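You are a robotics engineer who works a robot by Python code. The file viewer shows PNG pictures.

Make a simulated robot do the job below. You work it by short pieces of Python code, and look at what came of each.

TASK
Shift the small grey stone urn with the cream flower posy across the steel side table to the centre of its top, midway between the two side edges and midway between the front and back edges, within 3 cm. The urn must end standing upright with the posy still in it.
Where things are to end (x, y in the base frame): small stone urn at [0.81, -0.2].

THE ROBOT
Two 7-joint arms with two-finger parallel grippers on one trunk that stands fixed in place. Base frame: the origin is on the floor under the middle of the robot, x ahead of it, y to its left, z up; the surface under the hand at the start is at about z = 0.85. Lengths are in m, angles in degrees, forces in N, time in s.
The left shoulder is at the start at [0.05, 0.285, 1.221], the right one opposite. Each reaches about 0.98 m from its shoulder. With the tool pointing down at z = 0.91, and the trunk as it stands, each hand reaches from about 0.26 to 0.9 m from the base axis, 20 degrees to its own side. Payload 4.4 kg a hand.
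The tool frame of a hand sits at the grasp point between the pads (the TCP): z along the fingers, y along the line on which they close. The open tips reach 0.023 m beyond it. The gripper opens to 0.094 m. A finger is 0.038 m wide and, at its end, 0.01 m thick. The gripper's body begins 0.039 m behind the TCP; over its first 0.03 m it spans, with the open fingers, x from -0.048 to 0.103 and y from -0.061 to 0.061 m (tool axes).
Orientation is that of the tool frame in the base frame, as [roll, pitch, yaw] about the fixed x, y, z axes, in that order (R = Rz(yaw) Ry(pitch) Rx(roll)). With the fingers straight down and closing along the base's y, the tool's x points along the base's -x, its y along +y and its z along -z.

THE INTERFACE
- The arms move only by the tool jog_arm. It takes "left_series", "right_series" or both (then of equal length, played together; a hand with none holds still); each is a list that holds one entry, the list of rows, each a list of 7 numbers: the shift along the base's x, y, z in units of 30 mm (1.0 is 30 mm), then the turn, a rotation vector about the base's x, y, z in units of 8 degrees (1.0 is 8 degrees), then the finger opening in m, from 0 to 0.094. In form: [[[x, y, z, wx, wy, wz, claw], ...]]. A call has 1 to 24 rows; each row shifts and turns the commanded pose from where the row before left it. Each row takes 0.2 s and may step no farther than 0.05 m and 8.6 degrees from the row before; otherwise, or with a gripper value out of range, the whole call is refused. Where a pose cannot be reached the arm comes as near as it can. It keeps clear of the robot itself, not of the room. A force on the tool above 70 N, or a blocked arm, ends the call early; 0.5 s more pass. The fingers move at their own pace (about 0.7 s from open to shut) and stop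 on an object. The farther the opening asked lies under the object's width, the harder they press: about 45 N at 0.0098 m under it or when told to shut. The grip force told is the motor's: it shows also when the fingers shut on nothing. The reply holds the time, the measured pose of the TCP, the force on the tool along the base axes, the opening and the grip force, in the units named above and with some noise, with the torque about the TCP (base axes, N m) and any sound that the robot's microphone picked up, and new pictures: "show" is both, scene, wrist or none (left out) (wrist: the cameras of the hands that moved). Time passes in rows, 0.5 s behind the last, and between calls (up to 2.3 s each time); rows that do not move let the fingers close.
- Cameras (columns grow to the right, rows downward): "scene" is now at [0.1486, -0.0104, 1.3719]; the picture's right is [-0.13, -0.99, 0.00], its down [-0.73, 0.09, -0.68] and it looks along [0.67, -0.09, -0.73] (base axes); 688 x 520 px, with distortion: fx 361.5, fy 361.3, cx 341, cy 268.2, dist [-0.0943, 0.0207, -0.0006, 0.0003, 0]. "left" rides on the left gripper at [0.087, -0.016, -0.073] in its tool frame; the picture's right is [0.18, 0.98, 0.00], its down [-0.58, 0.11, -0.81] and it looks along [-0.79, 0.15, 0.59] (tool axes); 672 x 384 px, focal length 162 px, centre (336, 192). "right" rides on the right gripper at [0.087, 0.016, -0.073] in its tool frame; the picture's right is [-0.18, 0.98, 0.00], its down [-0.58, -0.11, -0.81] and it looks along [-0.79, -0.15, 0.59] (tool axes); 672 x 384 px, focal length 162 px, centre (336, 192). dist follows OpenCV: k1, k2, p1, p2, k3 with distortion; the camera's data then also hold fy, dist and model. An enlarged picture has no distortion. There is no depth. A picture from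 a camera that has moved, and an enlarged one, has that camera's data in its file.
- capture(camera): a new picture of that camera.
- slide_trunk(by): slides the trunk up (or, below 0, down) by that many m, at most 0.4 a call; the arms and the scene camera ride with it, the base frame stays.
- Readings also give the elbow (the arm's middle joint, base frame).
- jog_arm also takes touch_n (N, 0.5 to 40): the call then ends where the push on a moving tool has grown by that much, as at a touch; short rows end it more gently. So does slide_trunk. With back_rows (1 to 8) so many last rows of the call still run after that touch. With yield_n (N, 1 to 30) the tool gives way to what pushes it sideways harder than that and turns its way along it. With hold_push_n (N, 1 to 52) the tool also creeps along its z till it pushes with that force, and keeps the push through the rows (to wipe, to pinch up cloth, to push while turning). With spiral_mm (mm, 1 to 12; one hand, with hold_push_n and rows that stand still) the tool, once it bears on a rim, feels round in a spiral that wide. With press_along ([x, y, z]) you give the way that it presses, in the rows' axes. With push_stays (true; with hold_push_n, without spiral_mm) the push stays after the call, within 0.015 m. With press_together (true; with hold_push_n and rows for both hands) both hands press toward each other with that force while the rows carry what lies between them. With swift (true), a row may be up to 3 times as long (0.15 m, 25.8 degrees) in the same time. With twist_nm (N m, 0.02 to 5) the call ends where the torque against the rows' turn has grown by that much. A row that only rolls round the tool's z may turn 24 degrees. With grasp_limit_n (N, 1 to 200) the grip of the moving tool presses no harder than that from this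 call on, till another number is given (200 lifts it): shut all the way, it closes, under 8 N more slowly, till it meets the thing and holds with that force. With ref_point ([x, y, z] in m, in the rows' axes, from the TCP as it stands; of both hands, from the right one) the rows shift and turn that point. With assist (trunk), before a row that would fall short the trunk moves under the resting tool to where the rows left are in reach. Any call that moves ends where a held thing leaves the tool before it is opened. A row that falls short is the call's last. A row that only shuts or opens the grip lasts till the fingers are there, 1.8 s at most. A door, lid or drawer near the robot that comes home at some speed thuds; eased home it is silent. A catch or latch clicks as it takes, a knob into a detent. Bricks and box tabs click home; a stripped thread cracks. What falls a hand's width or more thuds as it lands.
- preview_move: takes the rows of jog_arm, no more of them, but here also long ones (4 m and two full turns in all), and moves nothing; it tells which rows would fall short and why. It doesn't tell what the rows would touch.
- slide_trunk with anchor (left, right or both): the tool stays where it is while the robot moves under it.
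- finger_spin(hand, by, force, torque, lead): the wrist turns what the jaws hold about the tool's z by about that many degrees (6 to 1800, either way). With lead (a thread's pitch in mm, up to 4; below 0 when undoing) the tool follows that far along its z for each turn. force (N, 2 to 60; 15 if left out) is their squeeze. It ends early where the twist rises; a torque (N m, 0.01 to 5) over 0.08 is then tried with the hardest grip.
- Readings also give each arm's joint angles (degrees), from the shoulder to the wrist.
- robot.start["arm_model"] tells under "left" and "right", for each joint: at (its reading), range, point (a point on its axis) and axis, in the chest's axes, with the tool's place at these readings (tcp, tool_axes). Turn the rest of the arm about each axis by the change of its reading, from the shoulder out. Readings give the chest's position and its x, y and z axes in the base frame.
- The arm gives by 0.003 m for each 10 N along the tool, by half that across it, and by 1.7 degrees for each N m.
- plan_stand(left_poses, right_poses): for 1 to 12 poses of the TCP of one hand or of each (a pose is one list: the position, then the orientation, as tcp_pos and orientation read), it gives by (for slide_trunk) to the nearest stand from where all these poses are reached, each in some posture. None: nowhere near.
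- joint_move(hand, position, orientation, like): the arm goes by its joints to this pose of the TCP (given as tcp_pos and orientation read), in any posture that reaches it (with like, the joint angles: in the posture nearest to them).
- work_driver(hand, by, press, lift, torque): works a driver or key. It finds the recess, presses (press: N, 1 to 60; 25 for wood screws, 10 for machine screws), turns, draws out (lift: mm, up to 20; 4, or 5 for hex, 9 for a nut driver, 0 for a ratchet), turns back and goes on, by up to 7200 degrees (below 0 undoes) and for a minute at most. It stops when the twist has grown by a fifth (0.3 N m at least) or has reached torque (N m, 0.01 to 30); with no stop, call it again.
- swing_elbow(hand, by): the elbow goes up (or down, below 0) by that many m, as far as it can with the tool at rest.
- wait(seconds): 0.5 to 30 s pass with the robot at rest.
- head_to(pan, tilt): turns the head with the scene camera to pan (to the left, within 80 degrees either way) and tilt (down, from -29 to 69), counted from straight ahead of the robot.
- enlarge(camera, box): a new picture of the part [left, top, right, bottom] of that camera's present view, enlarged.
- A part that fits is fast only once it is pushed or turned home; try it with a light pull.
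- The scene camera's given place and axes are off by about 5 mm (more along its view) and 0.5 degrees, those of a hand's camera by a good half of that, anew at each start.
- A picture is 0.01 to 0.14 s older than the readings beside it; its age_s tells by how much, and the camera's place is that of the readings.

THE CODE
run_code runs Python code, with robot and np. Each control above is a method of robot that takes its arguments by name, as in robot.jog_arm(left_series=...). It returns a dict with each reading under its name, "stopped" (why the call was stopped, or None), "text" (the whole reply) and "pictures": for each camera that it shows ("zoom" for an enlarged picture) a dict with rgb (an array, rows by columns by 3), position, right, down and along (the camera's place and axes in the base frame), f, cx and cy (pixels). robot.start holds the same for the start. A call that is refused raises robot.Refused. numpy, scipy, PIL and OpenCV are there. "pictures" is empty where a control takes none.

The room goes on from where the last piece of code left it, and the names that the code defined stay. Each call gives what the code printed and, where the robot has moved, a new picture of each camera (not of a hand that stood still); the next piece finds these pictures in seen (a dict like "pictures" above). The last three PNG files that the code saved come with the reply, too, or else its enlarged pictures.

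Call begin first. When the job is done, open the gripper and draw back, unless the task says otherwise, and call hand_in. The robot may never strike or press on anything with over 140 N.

Request:
begin()

```text
The code runs in /workdir/runs/start0.
time_s: 0.0
left_tcp_pos: [0.5988, 0.0421, 1.1011]
left_orientation: [-180.0, 0.0, -179.9]
left_ft_force: [-0.5, 0.7, 0.7]
left_moment: [-0.02, 0.01, 0.01]
left_width: 0.0939
left_gripper_force: 0.1
left_joint angles: [74.1, 15.8, -63.0, 91.2, 74.0, -112.1, 68.7]
left_elbow: [0.4438, 0.385, 1.1161]
right_tcp_pos: [0.5088, -0.4922, 1.1611]
right_orientation: [180.0, 0.0, 180.0]
right_ft_force: [0.4, -0.3, -0.2]
right_moment: [0.02, -0.03, -0.01]
right_width: 0.0941
right_gripper_force: 0.1
right_joint angles: [-23.4, 118.8, 20.4, 108.2, 113.7, -77.0, 26.4]
right_elbow: [0.1487, -0.6512, 1.4045]
trunk travel left (down, up): [-0.3, 0.263]
chest position: [-0.0004, 0.0004, 1.2207]
chest axes: [[1.0, 0.0002, 0.0], [-0.0002, 1.0, 0.0], [0.0, 0.0, 1.0]]
head pan, tilt: [-7.3, 47.2]
at 0 s; pictures: scene, right, left
```

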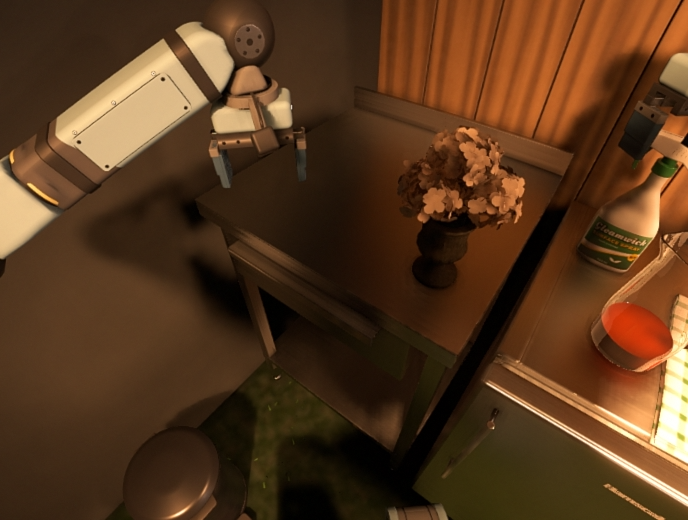

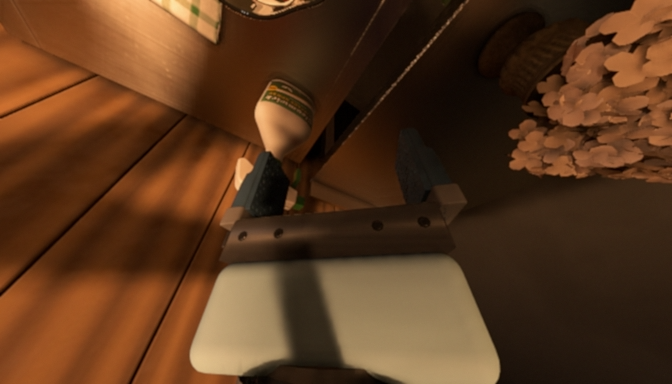

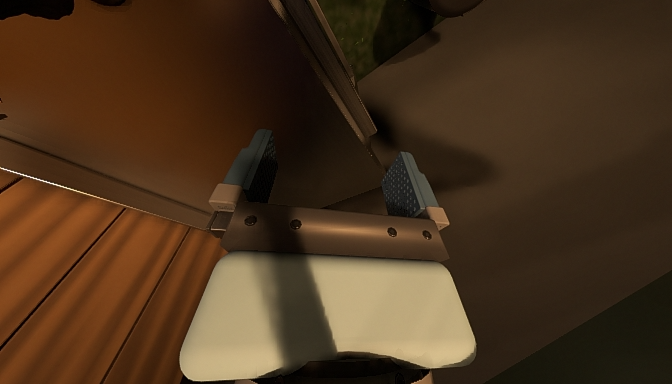

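```python
import numpy as np, cv2
from PIL import Image
S=robot.start
print(S.keys())
for k,p in S['pictures'].items():
    print(k,{a:(b if a!='rgb' else b.shape) for a,b in p.items()})
print(S['arm_model'])
z=robot.enlarge(camera='scene',box=[370,110,550,310])
print({a:(b if a!='rgb' else b.shape) for a,b in z['pictures']['zoom'].items()})
def bright(im,g=0.55):
    return (255*(im/255.)**g).astype(np.uint8)
Image.fromarray(bright(z['pictures']['zoom']['rgb'])).save('z1.png')
Image.fromarray(cv2.resize(bright(S['pictures']['scene']['rgb']),None,fx=2,fy=2,interpolation=cv2.INTER_CUBIC)).save('s1.png')
```

```text
dict_keys(['stopped', 'text', 'time_s', 'left_tcp_pos', 'left_orientation', 'left_ft_force', 'left_moment', 'left_width', 'left_gripper_force', 'left_joint angles', 'left_elbow', 'right_tcp_pos', 'right_orientation', 'right_ft_force', 'right_moment', 'right_width', 'right_gripper_force', 'right_joint angles', 'right_elbow', 'trunk travel left (down, up)', 'chest position', 'chest axes', 'head pan, tilt', 'pictures', 'arm_model'])
scene {'position': array([ 0.1486, -0.0104,  1.3719]), 'right': array([-0.1265, -0.992 ,  0.    ]), 'down': array([-0.7279,  0.0928, -0.6793]), 'along': array([ 0.6739, -0.0859, -0.7338]), 'f': 361.5, 'cx': 341.0, 'cy': 268.2, 'fy': 361.3, 'dist': array([-0.0943,  0.0207, -0.0006,  0.0003,  0.    ]), 'model': 'radial', 'age_s': 0.103, 'rgb': (520, 688, 3)}
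right {'position': array([ 0.4224, -0.4742,  1.2347]), 'right': array([1.839e-01, 9.830e-01, 8.000e-04]), 'down': array([ 0.5823, -0.1096,  0.8056]), 'along': array([ 0.7919, -0.1476, -0.5925]), 'f': 162.1, 'cx': 336.0, 'cy': 192.0, 'age_s': 0.114, 'rgb': (384, 672, 3)}
left {'position': array([0.5138, 0.027 , 1.1762]), 'right': array([-1.853e-01,  9.826e-01, -2.000e-04]), 'down': array([0.5811, 0.1097, 0.8064]), 'along': array([ 0.7924,  0.1494, -0.5915]), 'f': 162.1, 'cx': 336.0, 'cy': 192.0, 'age_s': 0.117, 'rgb': (384, 672, 3)}
{'left': {'at': [74.14, 15.8, -62.99, 91.21, 74.03, -112.09, 68.67], 'range': [[-66.0, 170.0], [-23.0, 147.0], [-147.0, 147.0], [2.0, 144.0], [-164.0, 164.0], [-115.0, 115.0], [-172.0, 172.0]], 'point': [[0.05, 0.2094, 0.0], [0.05, 0.285, 0.0], [0.1666, 0.3193, -0.0331], [0.4459, 0.3822, -0.103], [0.5078, 0.2768, -0.06], [0.5996, 0.0421, 0.0423], [0.5996, 0.0421, -0.0127]], 'axis': [[0.0, -1.0, 0.0], [0.2733, 0.0, 0.9619], [-0.9256, -0.2722, 0.263], [-0.1245, -0.437, -0.8908], [-0.3377, 0.8628, -0.3761], [-0.9312, -0.3644, 0.0], [0.0001, 0.0, 1.0]], 'slides': [False, False, False, False, False, False, False], 'tcp': [0.5996, 0.0421, -0.1197], 'tool_axes': [[-1.0, -0.0007, 0.0001], [-0.0007, 1.0, 0.0], [-0.0001, 0.0, -1.0]]}, 'right': {'at': [-23.37, 118.81, 20.43, 108.21, 113.72, -77.02, 26.4], 'range': [[-66.0, 170.0], [-23.0, 147.0], [-147.0, 147.0], [2.0, 144.0], [-164.0, 164.0], [-115.0, 115.0], [-172.0, 172.0]], 'point': [[0.05, -0.2094, 0.0], [0.05, -0.285, 0.0], [0.0741, -0.3954, 0.0557], [0.1499, -0.6496, 0.184], [0.2714, -0.6097, 0.1631], [0.5088, -0.4918, 0.102], [0.5088, -0.4918, 0.047]], 'axis': [[0.0, -1.0, 0.0], [-0.918, 0.0, 0.3966], [0.1911, -0.8762, 0.4424], [0.0052, 0.4516, 0.8922], [0.8727, 0.4336, -0.2246], [0.4449, -0.8956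, -0.0002], [0.0, 0.0002, -1.0]], 'slides': [False, False, False, False, False, False, False], 'tcp': [0.5088, -0.4918, -0.06], 'tool_axes': [[-1.0, -0.0002, 0.0], [-0.0002, 1.0, 0.0002], [0.0, 0.0002, -1.0]]}}
{'position': array([ 0.1486, -0.0104,  1.3719]), 'right': array([-0.1265, -0.992 ,  0.    ]), 'down': array([-0.7279,  0.0928, -0.6793]), 'along': array([ 0.6739, -0.0859, -0.7338]), 'f': 891.6, 'cx': 37.7, 'cy': 409.2, 'age_s': 0.103, 'rgb': (516, 688, 3)}
at 0 s; pictures: z1.png, s1.png
```

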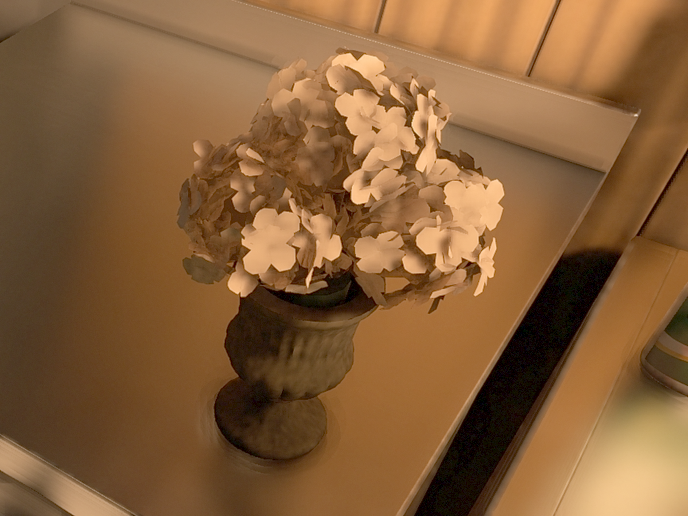

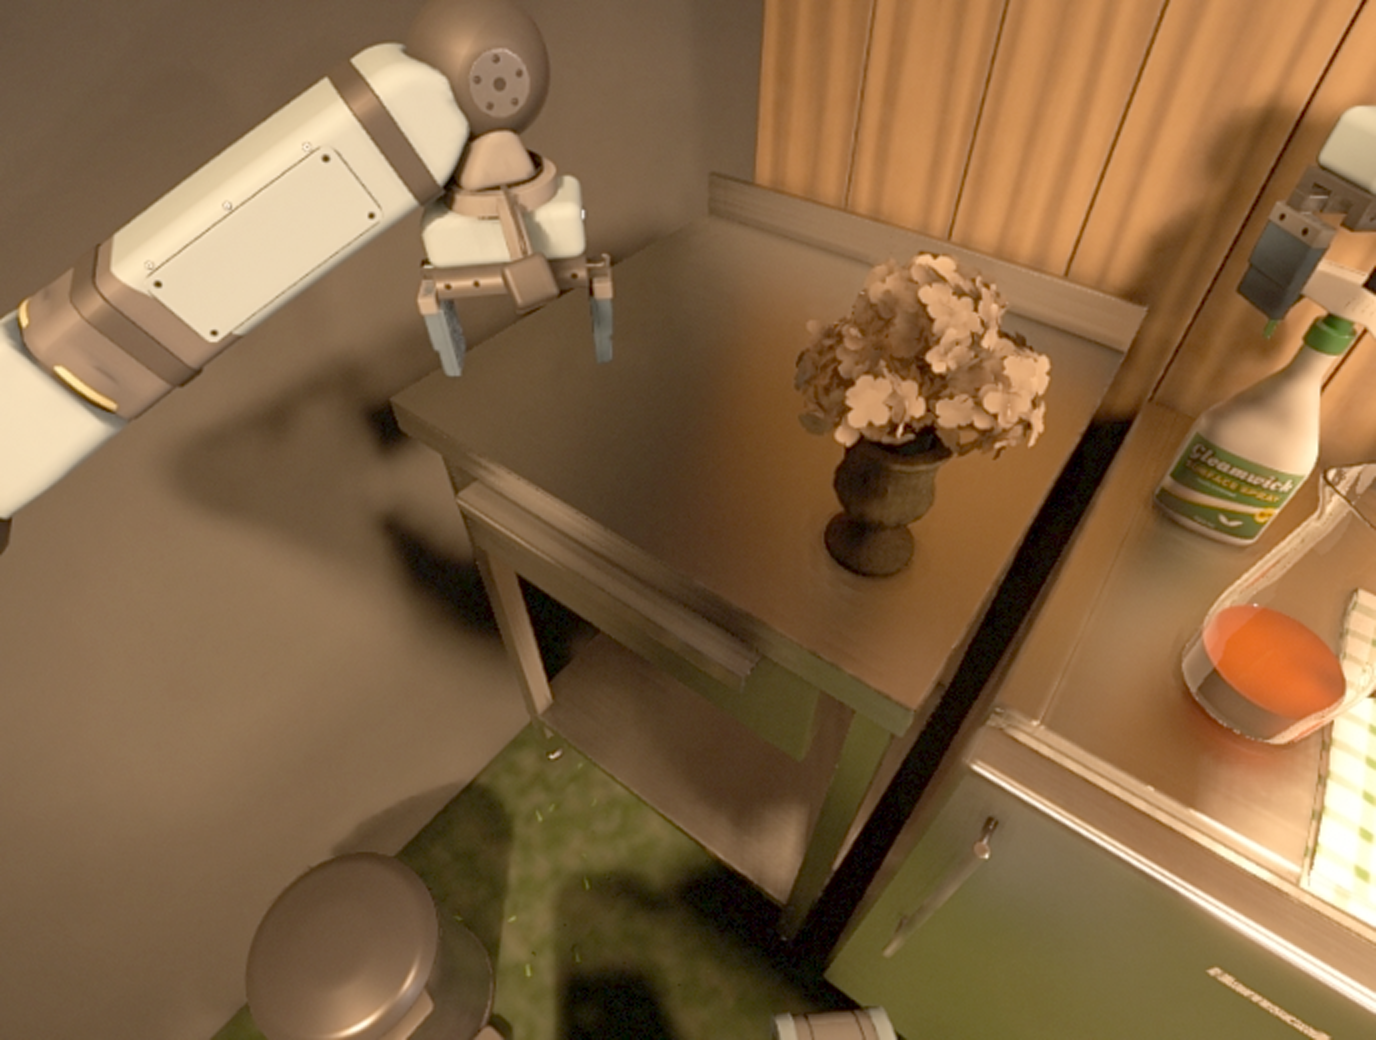

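```python
def ray(p,u,v):
    if 'dist' in p and p.get('dist') is not None:
        K=np.array([[p['f'],0,p['cx']],[0,p.get('fy',p['f']),p['cy']],[0,0,1]])
        x,y=cv2.undistortPoints(np.array([[[u,v]]],float),K,np.array(p['dist']))[0,0]
    else:
        x=(u-p['cx'])/p['f']; y=(v-p['cy'])/p['f']
    d=p['along']+x*p['right']+y*p['down']
    return d/np.linalg.norm(d)
def onz(p,u,v,z):
    d=ray(p,u,v); return p['position']+d*(z-p['position'][2])/d[2]
def proj(p,X):
    X=np.atleast_2d(X)-p['position']
    c=np.stack([X@p['right'],X@p['down'],X@p['along']],1)
    K=np.array([[p['f'],0,p['cx']],[0,p.get('fy',p['f']),p['cy']],[0,0,1]])
    return cv2.projectPoints(c,np.zeros(3),np.zeros(3),K,np.array(p.get('dist',np.zeros(5))))[0][:,0]
def tri(obs):
    A=np.zeros((3,3));b=np.zeros(3)
    for p,u,v in obs:
        d=ray(p,u,v);M=np.eye(3)-np.outer(d,d);A+=M;b+=M@p['position']
    X=np.linalg.solve(A,b)
    return X,[np.linalg.norm(np.cross(X-p['position'],ray(p,u,v))) for p,u,v in obs]
np.set_printoptions(precision=4,suppress=True)
sc=S['pictures']['scene']; Z=z['pictures']['zoom']
C=[onz(sc,u/2-.25,v/2-.25,0.85) for u,v in [(392,401),(912,712),(1124,352),(710,215)]]
for c in C: print(c)
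print(np.mean(C,0))
for i in range(4): 
    d=C[(i+1)%4]-C[i]; print(np.linalg.norm(d),np.degrees(np.arctan2(d[1],d[0])))
for uv in [(215,410),(327,425),(268,459),(270,416)]:
    print(uv,onz(Z,*uv,0.855))
print(tri([(sc,196,200.5),(S['pictures']['left'],377,133)]))
for k in ['right','left']:
    Image.fromarray(cv2.resize(bright(S['pictures'][k]['rgb']),None,fx=2,fy=2,interpolation=cv2.INTER_CUBIC)).save(k+'1.png')
z2=robot.enlarge(camera='right',box=[460,0,672,200])
Z2=z2['pictures']['zoom']
Image.fromarray(bright(Z2['rgb'])).save('z2.png')
```

```text
[0.8964 0.2511 0.85  ]
[ 0.4116 -0.2321  0.85  ]
[ 0.8914 -0.7097  0.85  ]
[ 1.3735 -0.2143  0.85  ]
[ 0.8932 -0.2263  0.85  ]
0.6844665955262643 -135.1002685441016
0.6770578426743239 -44.86594431466391
0.6912304292819537 45.77857334607494
0.6665170471970531 135.7122372985381
(215, 410) [ 0.6047 -0.2096  0.855 ]
(327, 425) [ 0.5783 -0.2919  0.855 ]
(268, 459) [ 0.5509 -0.2361  0.855 ]
(270, 416) [ 0.593  -0.2508  0.855 ]
(array([0.589 , 0.1109, 1.0562]), [np.float64(0.03305131665965328), np.float64(0.03305131665965332)])
at 0 s; pictures: right1.png, left1.png, z2.png
```

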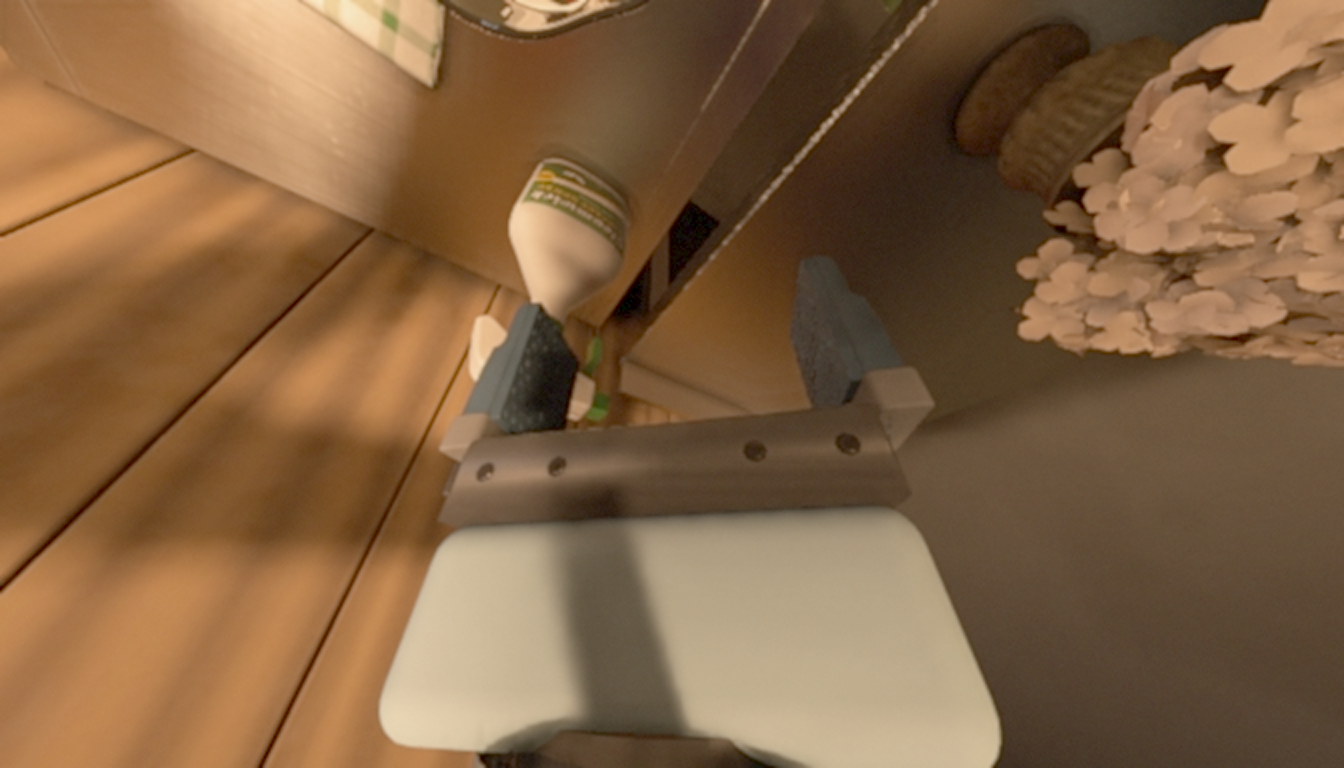

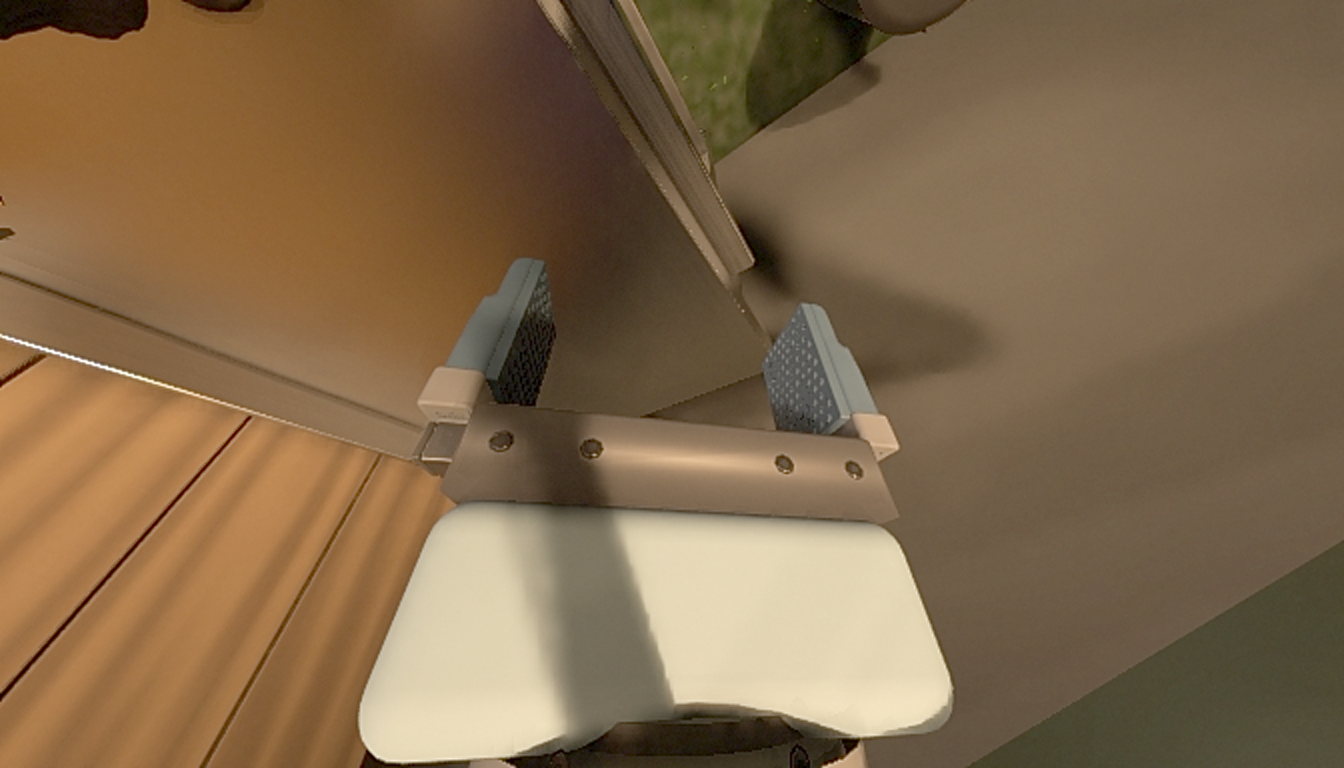

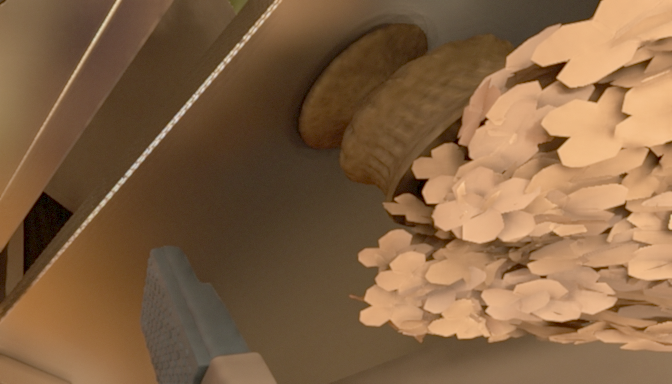

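```python
R_=S['pictures']['right'];L_=S['pictures']['left']
def h(u,v): return (u/2-.25,v/2-.25)
print('backright',tri([(sc,*h(1124,352)),(R_,*h(622,358))]))
print('backleft top',tri([(sc,*h(710,174)),(L_,*h(414,460))]))
for zz in [0.85,0.88,0.9,0.91,0.92]:
    C=[onz(sc,*h(u,v),zz) for u,v in [(392,401),(912,712),(1124,352),(710,215)]]
    print(zz,np.mean(C,0),np.linalg.norm(C[1]-C[0]))
    e=(C[2]-C[1]);e/=np.linalg.norm(e)
    print('  right edge', [round(np.cross(e,onz(R_,*h(u,v),zz)-C[1])[2],4) for u,v in [(937,0),(800,160),(690,281)]])
    e=(C[1]-C[0]);e/=np.linalg.norm(e)
    print('  front edge', [round(np.cross(e,onz(L_,*h(u,v),zz)-C[1])[2],4) for u,v in [(537,0),(660,190),(730,290)]])
    print('  foot', onz(Z,270,416,zz+.005), onz(Z2,362,85,zz+.005))
```

```text
backright (array([ 0.7822, -0.6157,  0.9159]), [np.float64(0.009405593346964348), np.float64(0.009405593346964329)])
backleft top (array([ 0.7737, -0.1148,  1.11  ]), [np.float64(0.029355049764111792), np.float64(0.02935504976411169)])
0.85 [ 0.8932 -0.2263  0.85  ] 0.6844665955262643
  right edge [np.float64(0.0183), np.float64(0.0195), np.float64(0.0137)]
  front edge [np.float64(-0.0261), np.float64(-0.0246), np.float64(-0.0285)]
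  foot [ 0.593  -0.2508  0.855 ] [ 0.5539 -0.1847  0.855 ]
0.88 [ 0.8504 -0.2139  0.88  ] 0.6451218975653754
  right edge [np.float64(0.0058), np.float64(0.0068), np.float64(0.0014)]
  front edge [np.float64(-0.0142), np.float64(-0.0129), np.float64(-0.0164)]
  foot [ 0.5672 -0.2368  0.885 ] [ 0.5435 -0.2076  0.885 ]
0.9 [ 0.8219 -0.2056  0.9   ] 0.6188920989247828
  right edge [np.float64(-0.0026), np.float64(-0.0016), np.float64(-0.0067)]
  front edge [np.float64(-0.0063), np.float64(-0.0051), np.float64(-0.0084)]
  foot [ 0.55   -0.2275  0.905 ] [ 0.5366 -0.2228  0.905 ]
0.91 [ 0.8076 -0.2015  0.91  ] 0.6057771996044863
  right edge [np.float64(-0.0068), np.float64(-0.0059), np.float64(-0.0108)]
  front edge [np.float64(-0.0024), np.float64(-0.0012), np.float64(-0.0044)]
  foot [ 0.5415 -0.2229  0.915 ] [ 0.5331 -0.2305  0.915 ]
0.92 [ 0.7934 -0.1973  0.92  ] 0.59266230028419
  right edge [np.float64(-0.011), np.float64(-0.0101), np.float64(-0.0149)]
  front edge [np.float64(0.0016), np.float64(0.0027), np.float64(-0.0003)]
  foot [ 0.5329 -0.2182  0.925 ] [ 0.5297 -0.2381  0.925 ]
at 0 s; pictures: none, as the robot has not moved
```

```python
z3=robot.enlarge(camera='scene',box=[385,200,500,295]); Z3=z3['pictures']['zoom']
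im=bright(Z3['rgb'],0.45).copy()
Image.fromarray(im).save('z3.png')
U=np.array([0.541,-0.224]);TZ=0.908
im2=cv2.resize(im,None,fx=1.5,fy=1.5)
for hh in np.arange(0,0.15,0.02):
    u,v=proj(Z3,[*U,TZ+hh])[0]*1.5
    cv2.circle(im2,(int(u),int(v)),3,(0,255,0),-1);cv2.putText(im2,'%.2f'%hh,(int(u)+5,int(v)),0,0.5,(0,255,0))
a=np.linspace(0,2*np.pi,60)
for hh,r in [(0.0,0.037),(0.06,0.039),(0.11,0.045)]:
    P=proj(Z3,np.stack([U[0]+r*np.cos(a),U[1]+r*np.sin(a),a*0+TZ+hh],1))*1.5
    cv2.polylines(im2,[P.astype(np.int32)],True,(0,200,255),1)
Image.fromarray(im2).save('z3b.png')
z4=robot.enlarge(camera='scene',box=[170,0,340,200]); Z4=z4['pictures']['zoom']
Image.fromarray(bright(Z4['rgb'],0.7)).save('z4.png')
```

```text
at 0 s; pictures: z3.png, z3b.png, z4.png
```

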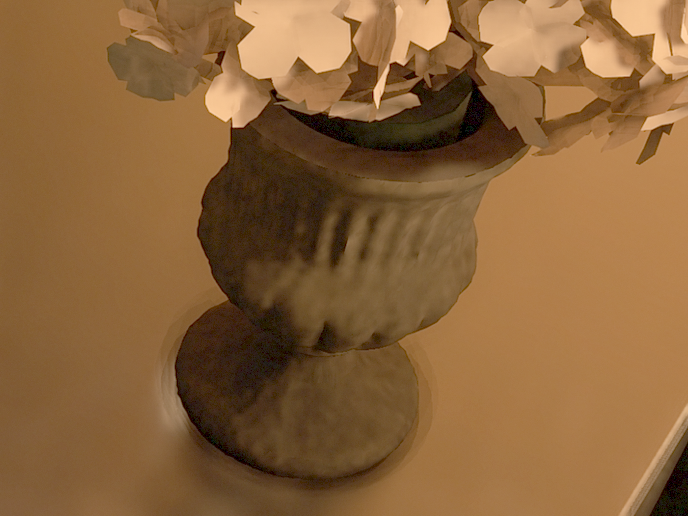

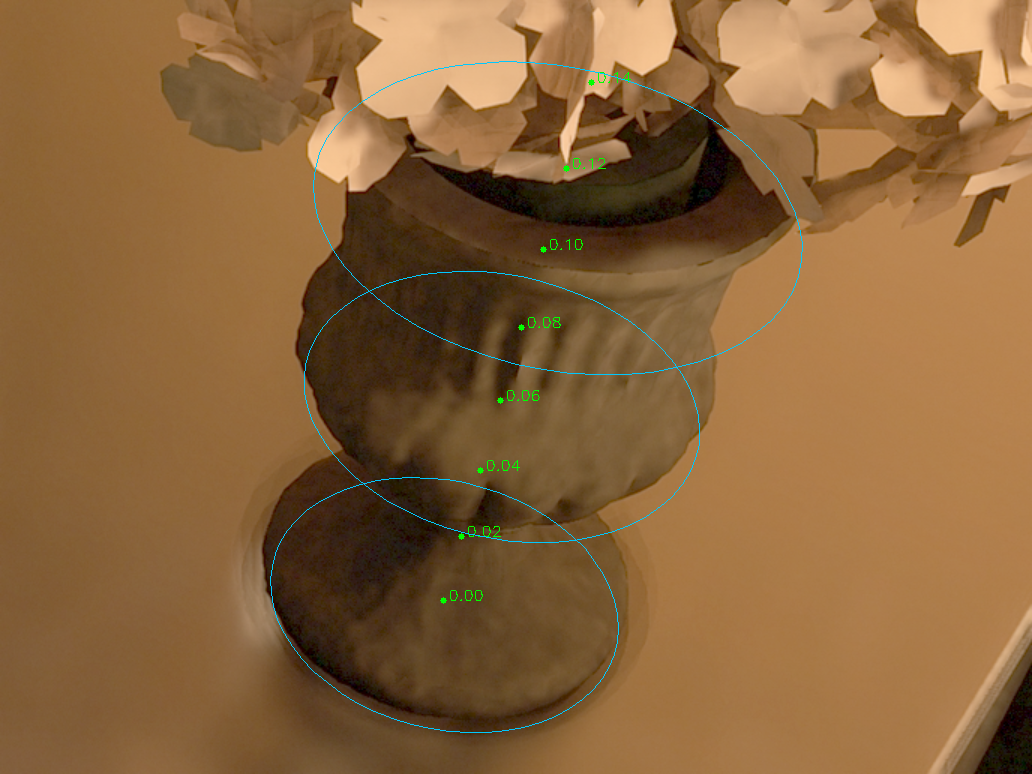

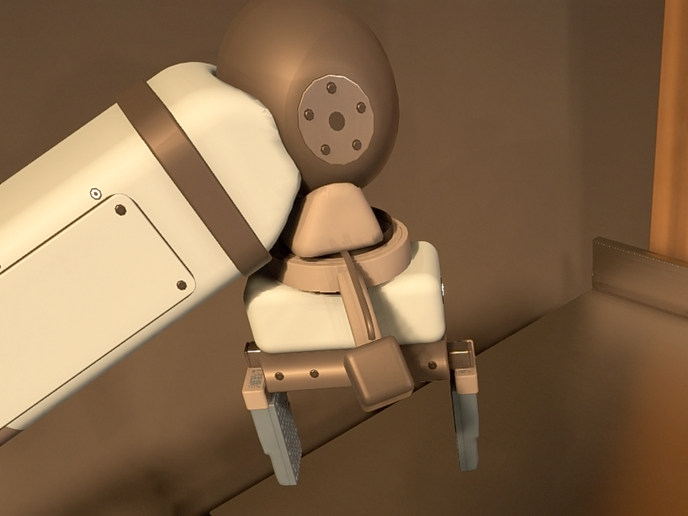

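```python
r=robot.head_to(pan=-55,tilt=42); PR=r['pictures']['scene']
Image.fromarray(cv2.resize(bright(PR['rgb'],0.7),None,fx=1.6,fy=1.6,interpolation=cv2.INTER_CUBIC)).save('a.png')
r=robot.head_to(pan=35,tilt=45); PL=r['pictures']['scene']
Image.fromarray(bright(PL['rgb'],0.6)).save('b.png')
r=robot.head_to(pan=-28,tilt=38); PC=r['pictures']['scene']
print(r['text'])
z=robot.enlarge(camera='scene',box=[240,160,460,360]); ZA=z['pictures']['zoom']
Image.fromarray(bright(ZA['rgb'],0.6)).save('c.png')
```

```text
time_s: 5.3
left_tcp_pos: [0.5988, 0.042, 1.1011]
left_orientation: [-180.0, 0.0, -180.0]
left_ft_force: [-0.8, 0.1, -1.1]
left_moment: [-0.03, -0.01, -0.01]
left_width: 0.0939
left_gripper_force: 0.1
left_joint angles: [74.1, 15.8, -63.0, 91.2, 74.0, -112.1, 68.7]
left_elbow: [0.4438, 0.385, 1.1161]
right_tcp_pos: [0.5088, -0.4923, 1.1611]
right_orientation: [180.0, 0.0, 180.0]
right_ft_force: [0.2, -0.4, 0.3]
right_moment: [0.02, -0.02, -0.04]
right_width: 0.0941
right_gripper_force: 0.0
right_joint angles: [-23.4, 118.8, 20.4, 108.2, 113.7, -77.0, 26.4]
right_elbow: [0.1487, -0.6512, 1.4045]
trunk travel left (down, up): [-0.3, 0.263]
chest position: [-0.0004, 0.0004, 1.2207]
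chest axes: [[1.0, 0.0, 0.0], [0.0, 1.0, 0.0], [0.0, 0.0, 1.0]]
head pan, tilt: [-27.9, 38.0]
at 5 s; pictures: scene, a.png, b.png, c.png
```

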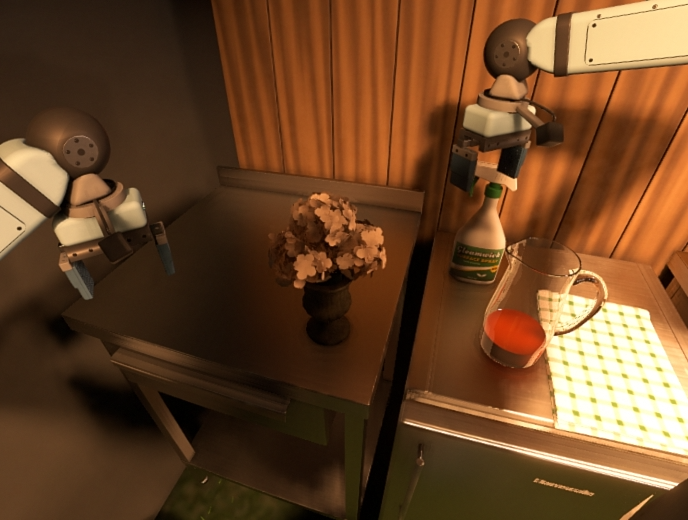

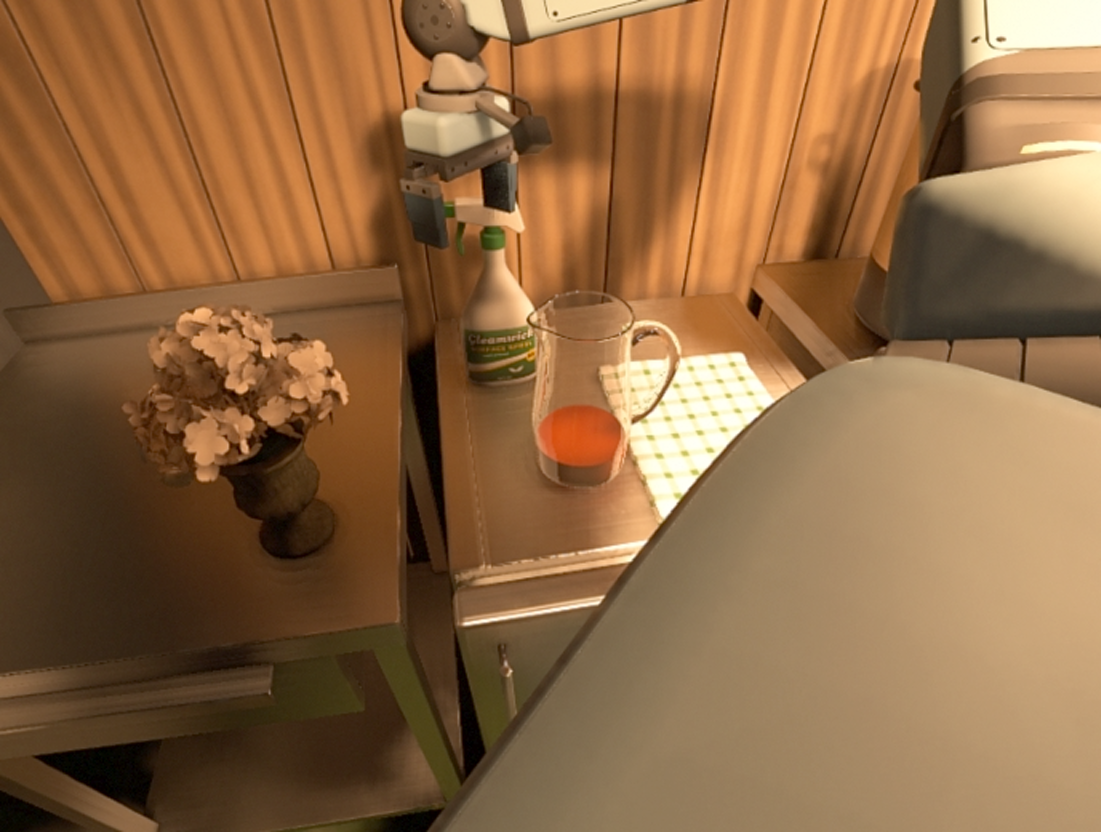

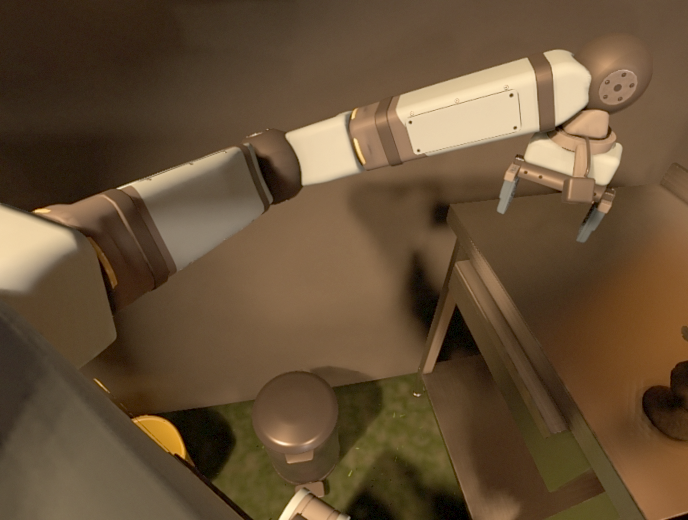

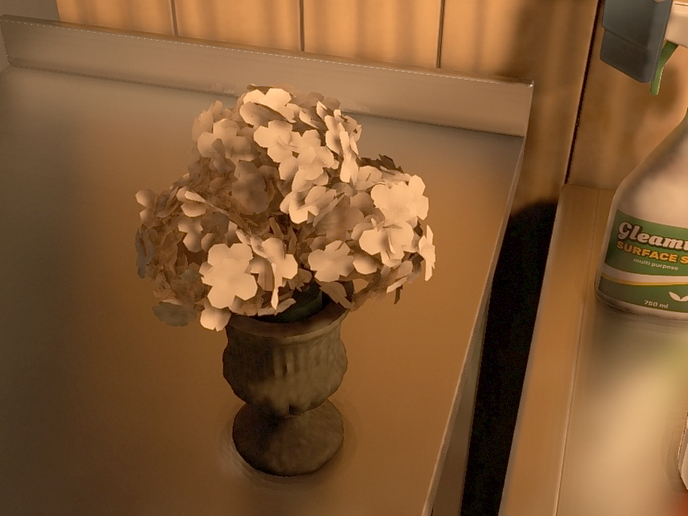

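```python
from scipy.spatial.transform import Rotation as Rot
last=dict(r)
def Rm(o): return Rot.from_euler('xyz',o,degrees=True)
def rows(dp,rv,w,step=0.02,astep=5,n=None):
    dp=np.array(dp,float);rv=np.array(rv,float)
    if n is None: n=int(max(1,np.ceil(np.linalg.norm(dp)/step),np.ceil(np.linalg.norm(rv)/astep)))
    return [[*(dp/n/0.03),*(rv/n/8),w] for _ in range(n)]
lr=rows([0,0,0],[0,0,-60],0.094,n=12); rr=rows([0,0,0],[0,0,45],0.094,n=12)
print(robot.preview_move(left_series=[lr],right_series=[rr])['text'])
r=robot.jog_arm(left_series=[lr],right_series=[rr],show='both'); print(r['text'])
V1=r['pictures']
for k in ['left','right']:
    P=proj(V1[k],[[*U,TZ],[*U,TZ+0.26]]);print(k,P)
```

```text
every row is in reach
time_s: 8.1
left_tcp_pos: [0.5989, 0.0421, 1.1012]
left_orientation: [180.0, 0.0, 119.8]
left_ft_force: [0.3, 0.8, -0.6]
left_moment: [0.03, 0.03, 0.0]
left_width: 0.0939
left_gripper_force: 0.1
left_joint angles: [85.1, 19.6, -77.8, 91.2, 85.5, -100.6, 10.6]
left_elbow: [0.4519, 0.4067, 1.1912]
right_tcp_pos: [0.5093, -0.492, 1.1611]
right_orientation: [180.0, 0.0, -135.0]
right_ft_force: [-0.8, 0.6, 0.3]
right_moment: [0.0, 0.0, 0.01]
right_width: 0.0941
right_gripper_force: 0.0
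right_joint angles: [-26.0, 115.8, 25.2, 108.2, 111.2, -80.1, -17.3]
right_elbow: [0.1511, -0.6578, 1.3854]
left joints allow a turn about the tool's z of: [180.0, -160.0]
right joints allow a turn about the tool's z of: [210.0, -150.0]
trunk travel left (down, up): [-0.3, 0.263]
chest position: [0.0, -0.0002, 1.222]
chest axes: [[1.0, 0.0, 0.0], [0.0, 1.0, 0.0], [0.0, 0.0, 1.0]]
head pan, tilt: [-27.9, 38.0]
left [[237.7215 162.2953]
 [165.0836 303.6483]]
right [[416.6953 149.9054]
 [466.0411 258.2205]]
at 8 s; pictures: scene, right, left
```

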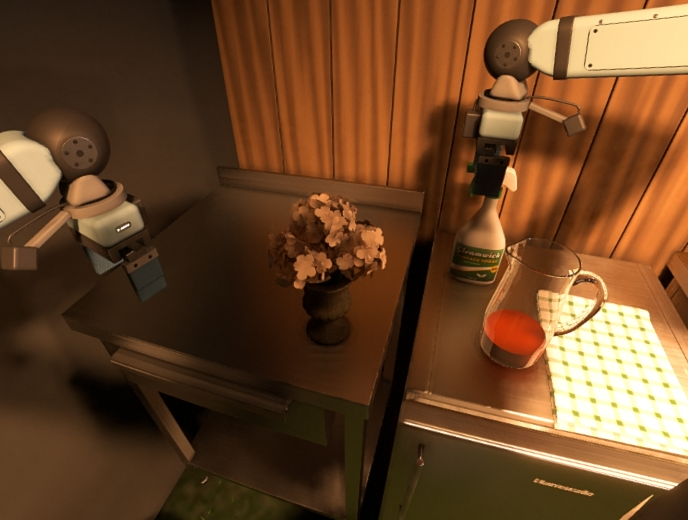

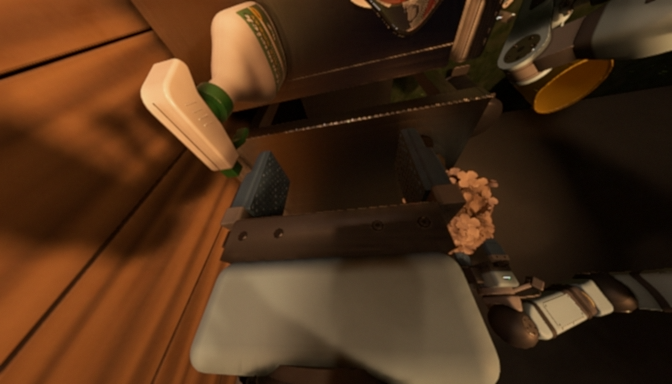

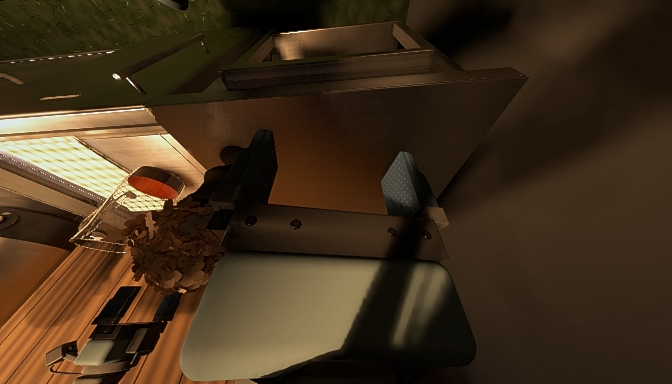

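```python
z=robot.enlarge(camera='scene',box=[420,0,620,220]); ZG=z['pictures']['zoom']
Rt=Rm(r['right_orientation']).as_matrix(); pt=np.array(r['right_tcp_pos'])
im=cv2.resize(bright(ZG['rgb'],0.7),None,fx=2,fy=2,interpolation=cv2.INTER_CUBIC)
for x in np.arange(-0.06,0.121,0.02):
    for zz in np.arange(-0.2,0.021,0.02):
        u,v=proj(ZG,pt+Rt@np.array([x,0,zz]))[0]*2
        cv2.circle(im,(int(u),int(v)),2,(255,0,0) if abs(x)<1e-6 or abs(zz)<1e-6 else (0,255,0),-1)
Image.fromarray(im).save('a.png')
lr=rows([0,0,0],[0,0,25],0.094,n=6); rr=rows([0,0,0],[0,0,-28],0.094,n=6)
r=robot.jog_arm(left_series=[lr],right_series=[rr],show='both')
V2=r['pictures'];ZZ={}
for k in ['left','right']:
    P=proj(V2[k],[[*U,TZ],[*U,TZ+0.26]]);print(k,P)
    c=P.mean(0);b=[int(max(0,c[0]-130)),int(max(0,c[1]-100)),int(min(672,c[0]+130)),int(min(384,c[1]+100))]
    ZZ[k]=robot.enlarge(camera=k,box=b)['pictures']['zoom']
    Image.fromarray(cv2.resize(bright(ZZ[k]['rgb'],0.55),None,fx=2,fy=2,interpolation=cv2.INTER_CUBIC)).save(k+'.png')
```

```text
left [[179.0086 115.5012]
 [-18.0188 298.118 ]]
right [[471.5023 102.1531]
 [601.6523 228.3336]]
at 10 s; pictures: scene, right, left, a.png, left.png, right.png
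```

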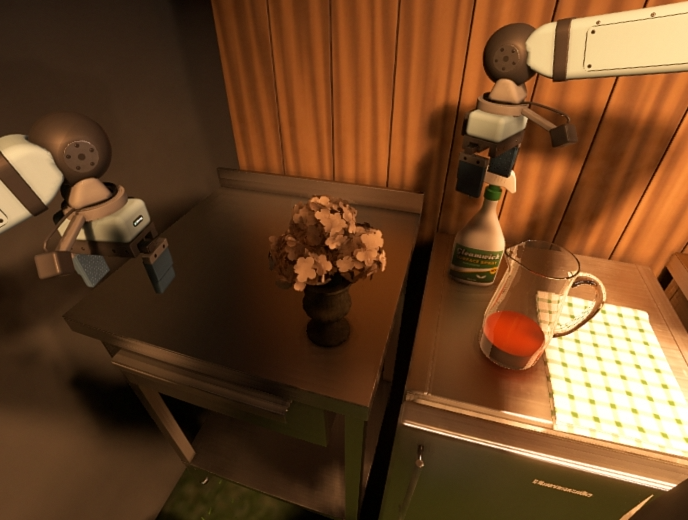

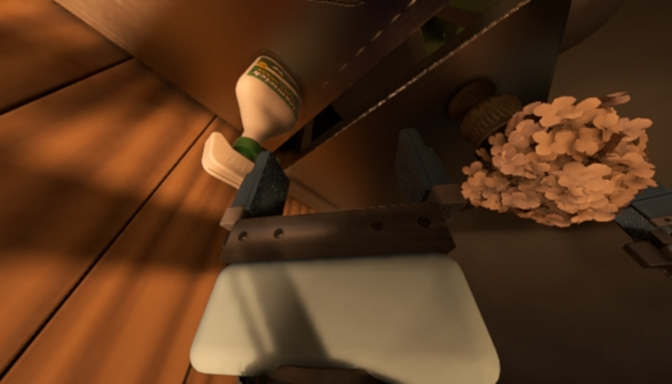

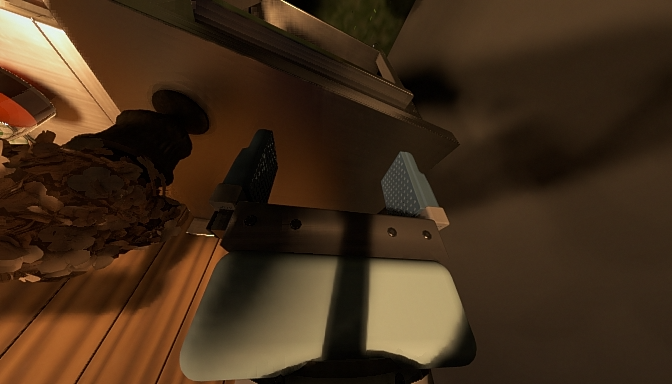

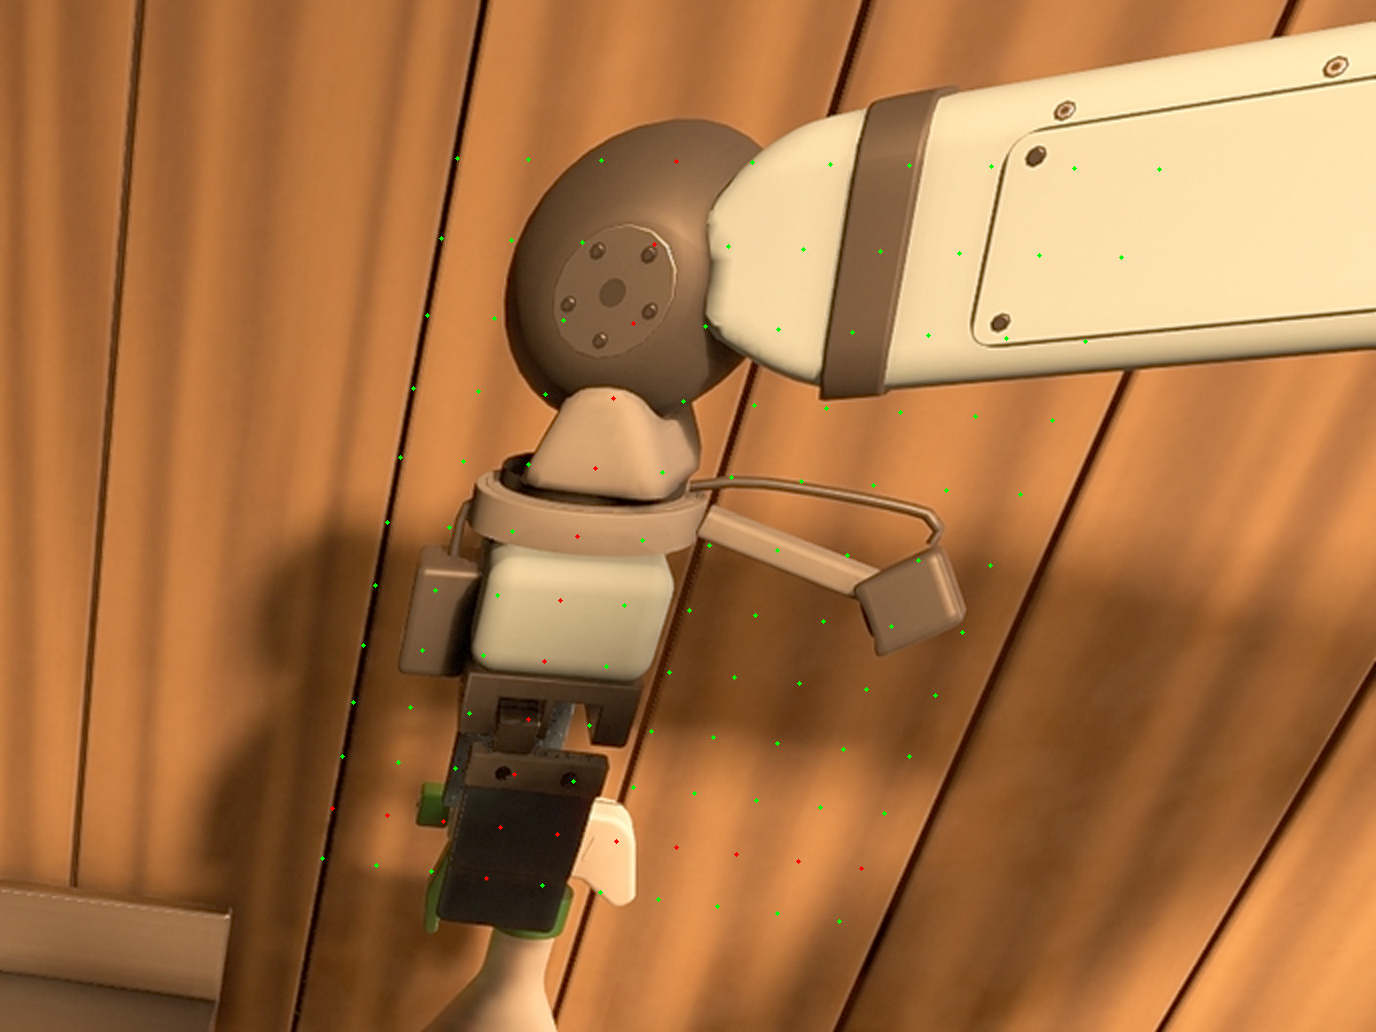

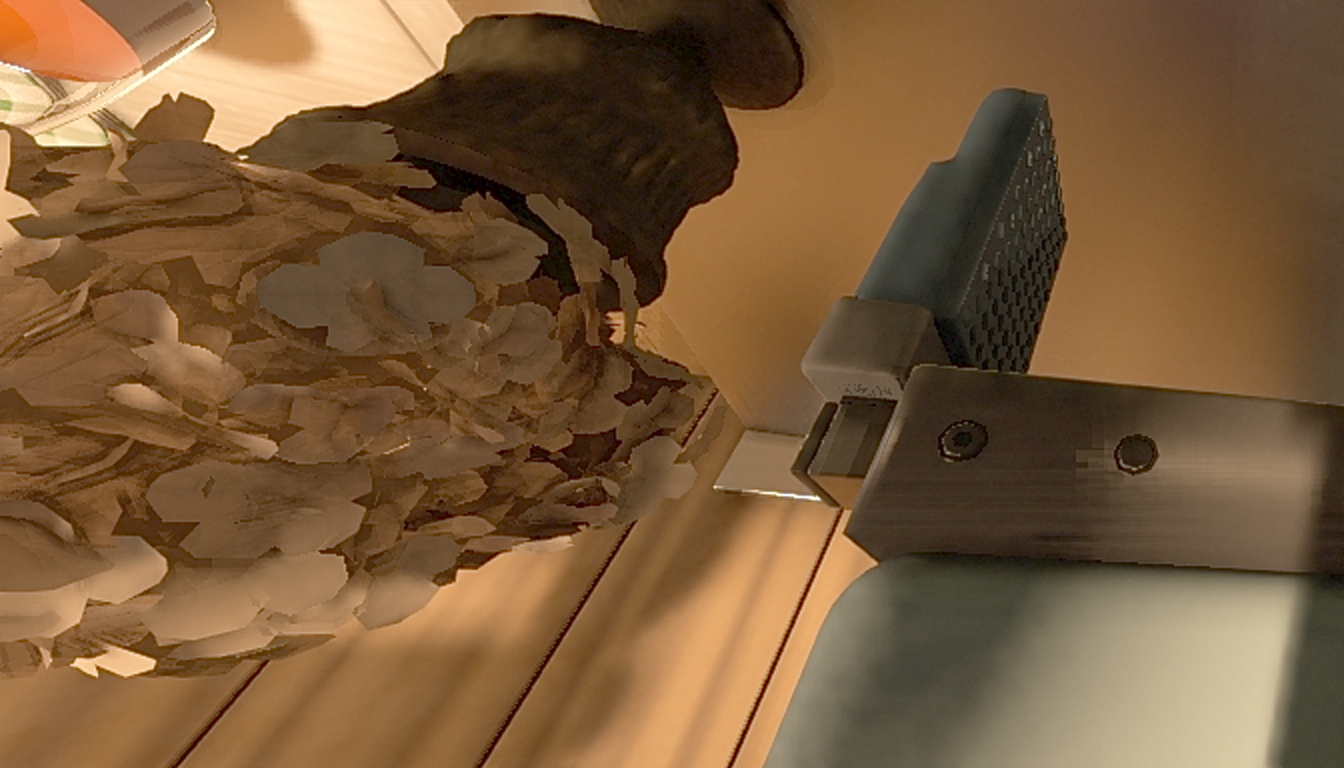

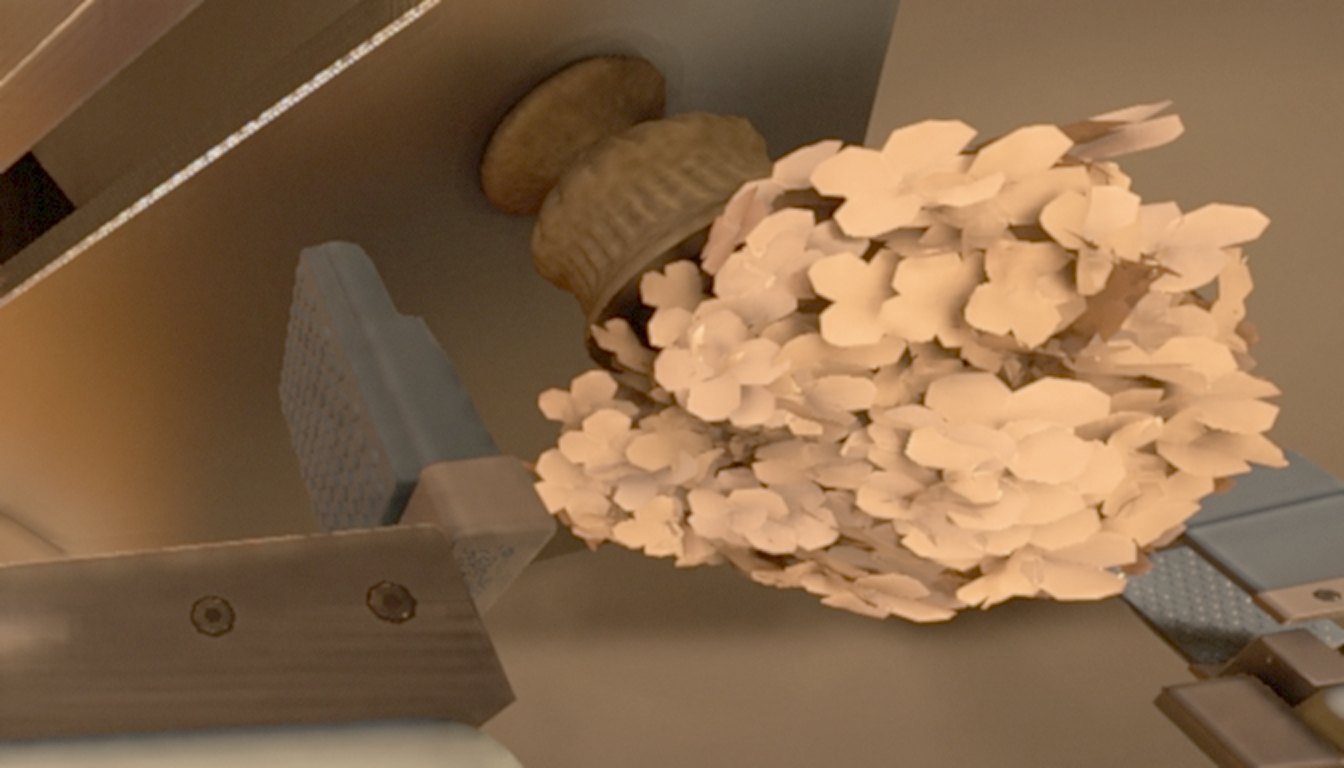

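```python
def rect(p,c,az=None,rng=(-0.14,0.14,-0.06,0.32),res=0.0004,g=0.55,grid=True):
    # upright plane through c, facing the camera
    d=np.array([c[0],c[1],0])-np.array([p['position'][0],p['position'][1],0]); d/=np.linalg.norm(d)
    if az is not None: d=np.array([np.cos(np.radians(az)),np.sin(np.radians(az)),0])
    rt=np.array([d[1],-d[0],0])
    s=np.arange(rng[0],rng[1],res);hh=np.arange(rng[3],rng[2],-res)
    SS,HH=np.meshgrid(s,hh)
    X=np.array(c)[None,None]+SS[...,None]*rt+HH[...,None]*np.array([0,0,1.])
    Xc=X-p['position'];x=Xc@p['right']/(Xc@p['along']);y=Xc@p['down']/(Xc@p['along'])
    if 'dist' in p:
        k=p['dist'];r2=x*x+y*y;f=1+k[0]*r2+k[1]*r2*r2
        x,y=x*f+2*k[2]*x*y+k[3]*(r2+2*x*x),y*f+k[2]*(r2+2*y*y)+2*k[3]*x*y
    im=cv2.remap(bright(p['rgb'],g),(x*p['f']+p['cx']).astype(np.float32),(y*p.get('fy',p['f'])+p['cy']).astype(np.float32),cv2.INTER_CUBIC)
    if grid:
        for a in np.arange(np.ceil(rng[0]/0.02)*0.02,rng[1],0.02):
            for b in np.arange(np.ceil(rng[2]/0.02)*0.02,rng[3],0.02):
                cv2.circle(im,(int(round((a-rng[0])/res)),int(round((rng[3]-b)/res))),2,(255,0,0) if abs(a)<1e-6 or abs(b*10-round(b*10))<1e-6 else (0,255,0),-1)
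    print('view az',np.degrees(np.arctan2(d[1],d[0])),'cam',p['position'])
    return im
c=[*U,TZ]
ims=[rect(V2['left'],c),rect(ZA,c),rect(ZZ['right'],c)]
Image.fromarray(np.hstack(ims)).save('a.png')
print(robot.plan_stand(left_poses=[[0.54,-0.225,0.97,*Rot.from_matrix(np.array([[0,0,1],[np.sin(a),-np.cos(a),0],[np.cos(a),np.sin(a),0]]).T).as_euler('xyz',degrees=True)] for a in np.radians([-35])]+[[0.81,-0.2,0.97,*Rot.from_matrix(np.array([[0,0,1],[np.sin(a),-np.cos(a),0],[np.cos(a),np.sin(a),0]]).T).as_euler('xyz',degrees=True)] for a in np.radians([-35])]))
```

```text
view az -85.7531573929765 cam [0.5185 0.079  1.1757]
view az -24.779740791986473 cam [ 0.1461 -0.0417  1.3857]
view az 66.61948708850991 cam [ 0.4212 -0.5011  1.2338]
{'stopped': None, 'text': 'by: -0.2', 'by': -0.2, 'pictures': {}}
at 10 s; pictures: scene
```

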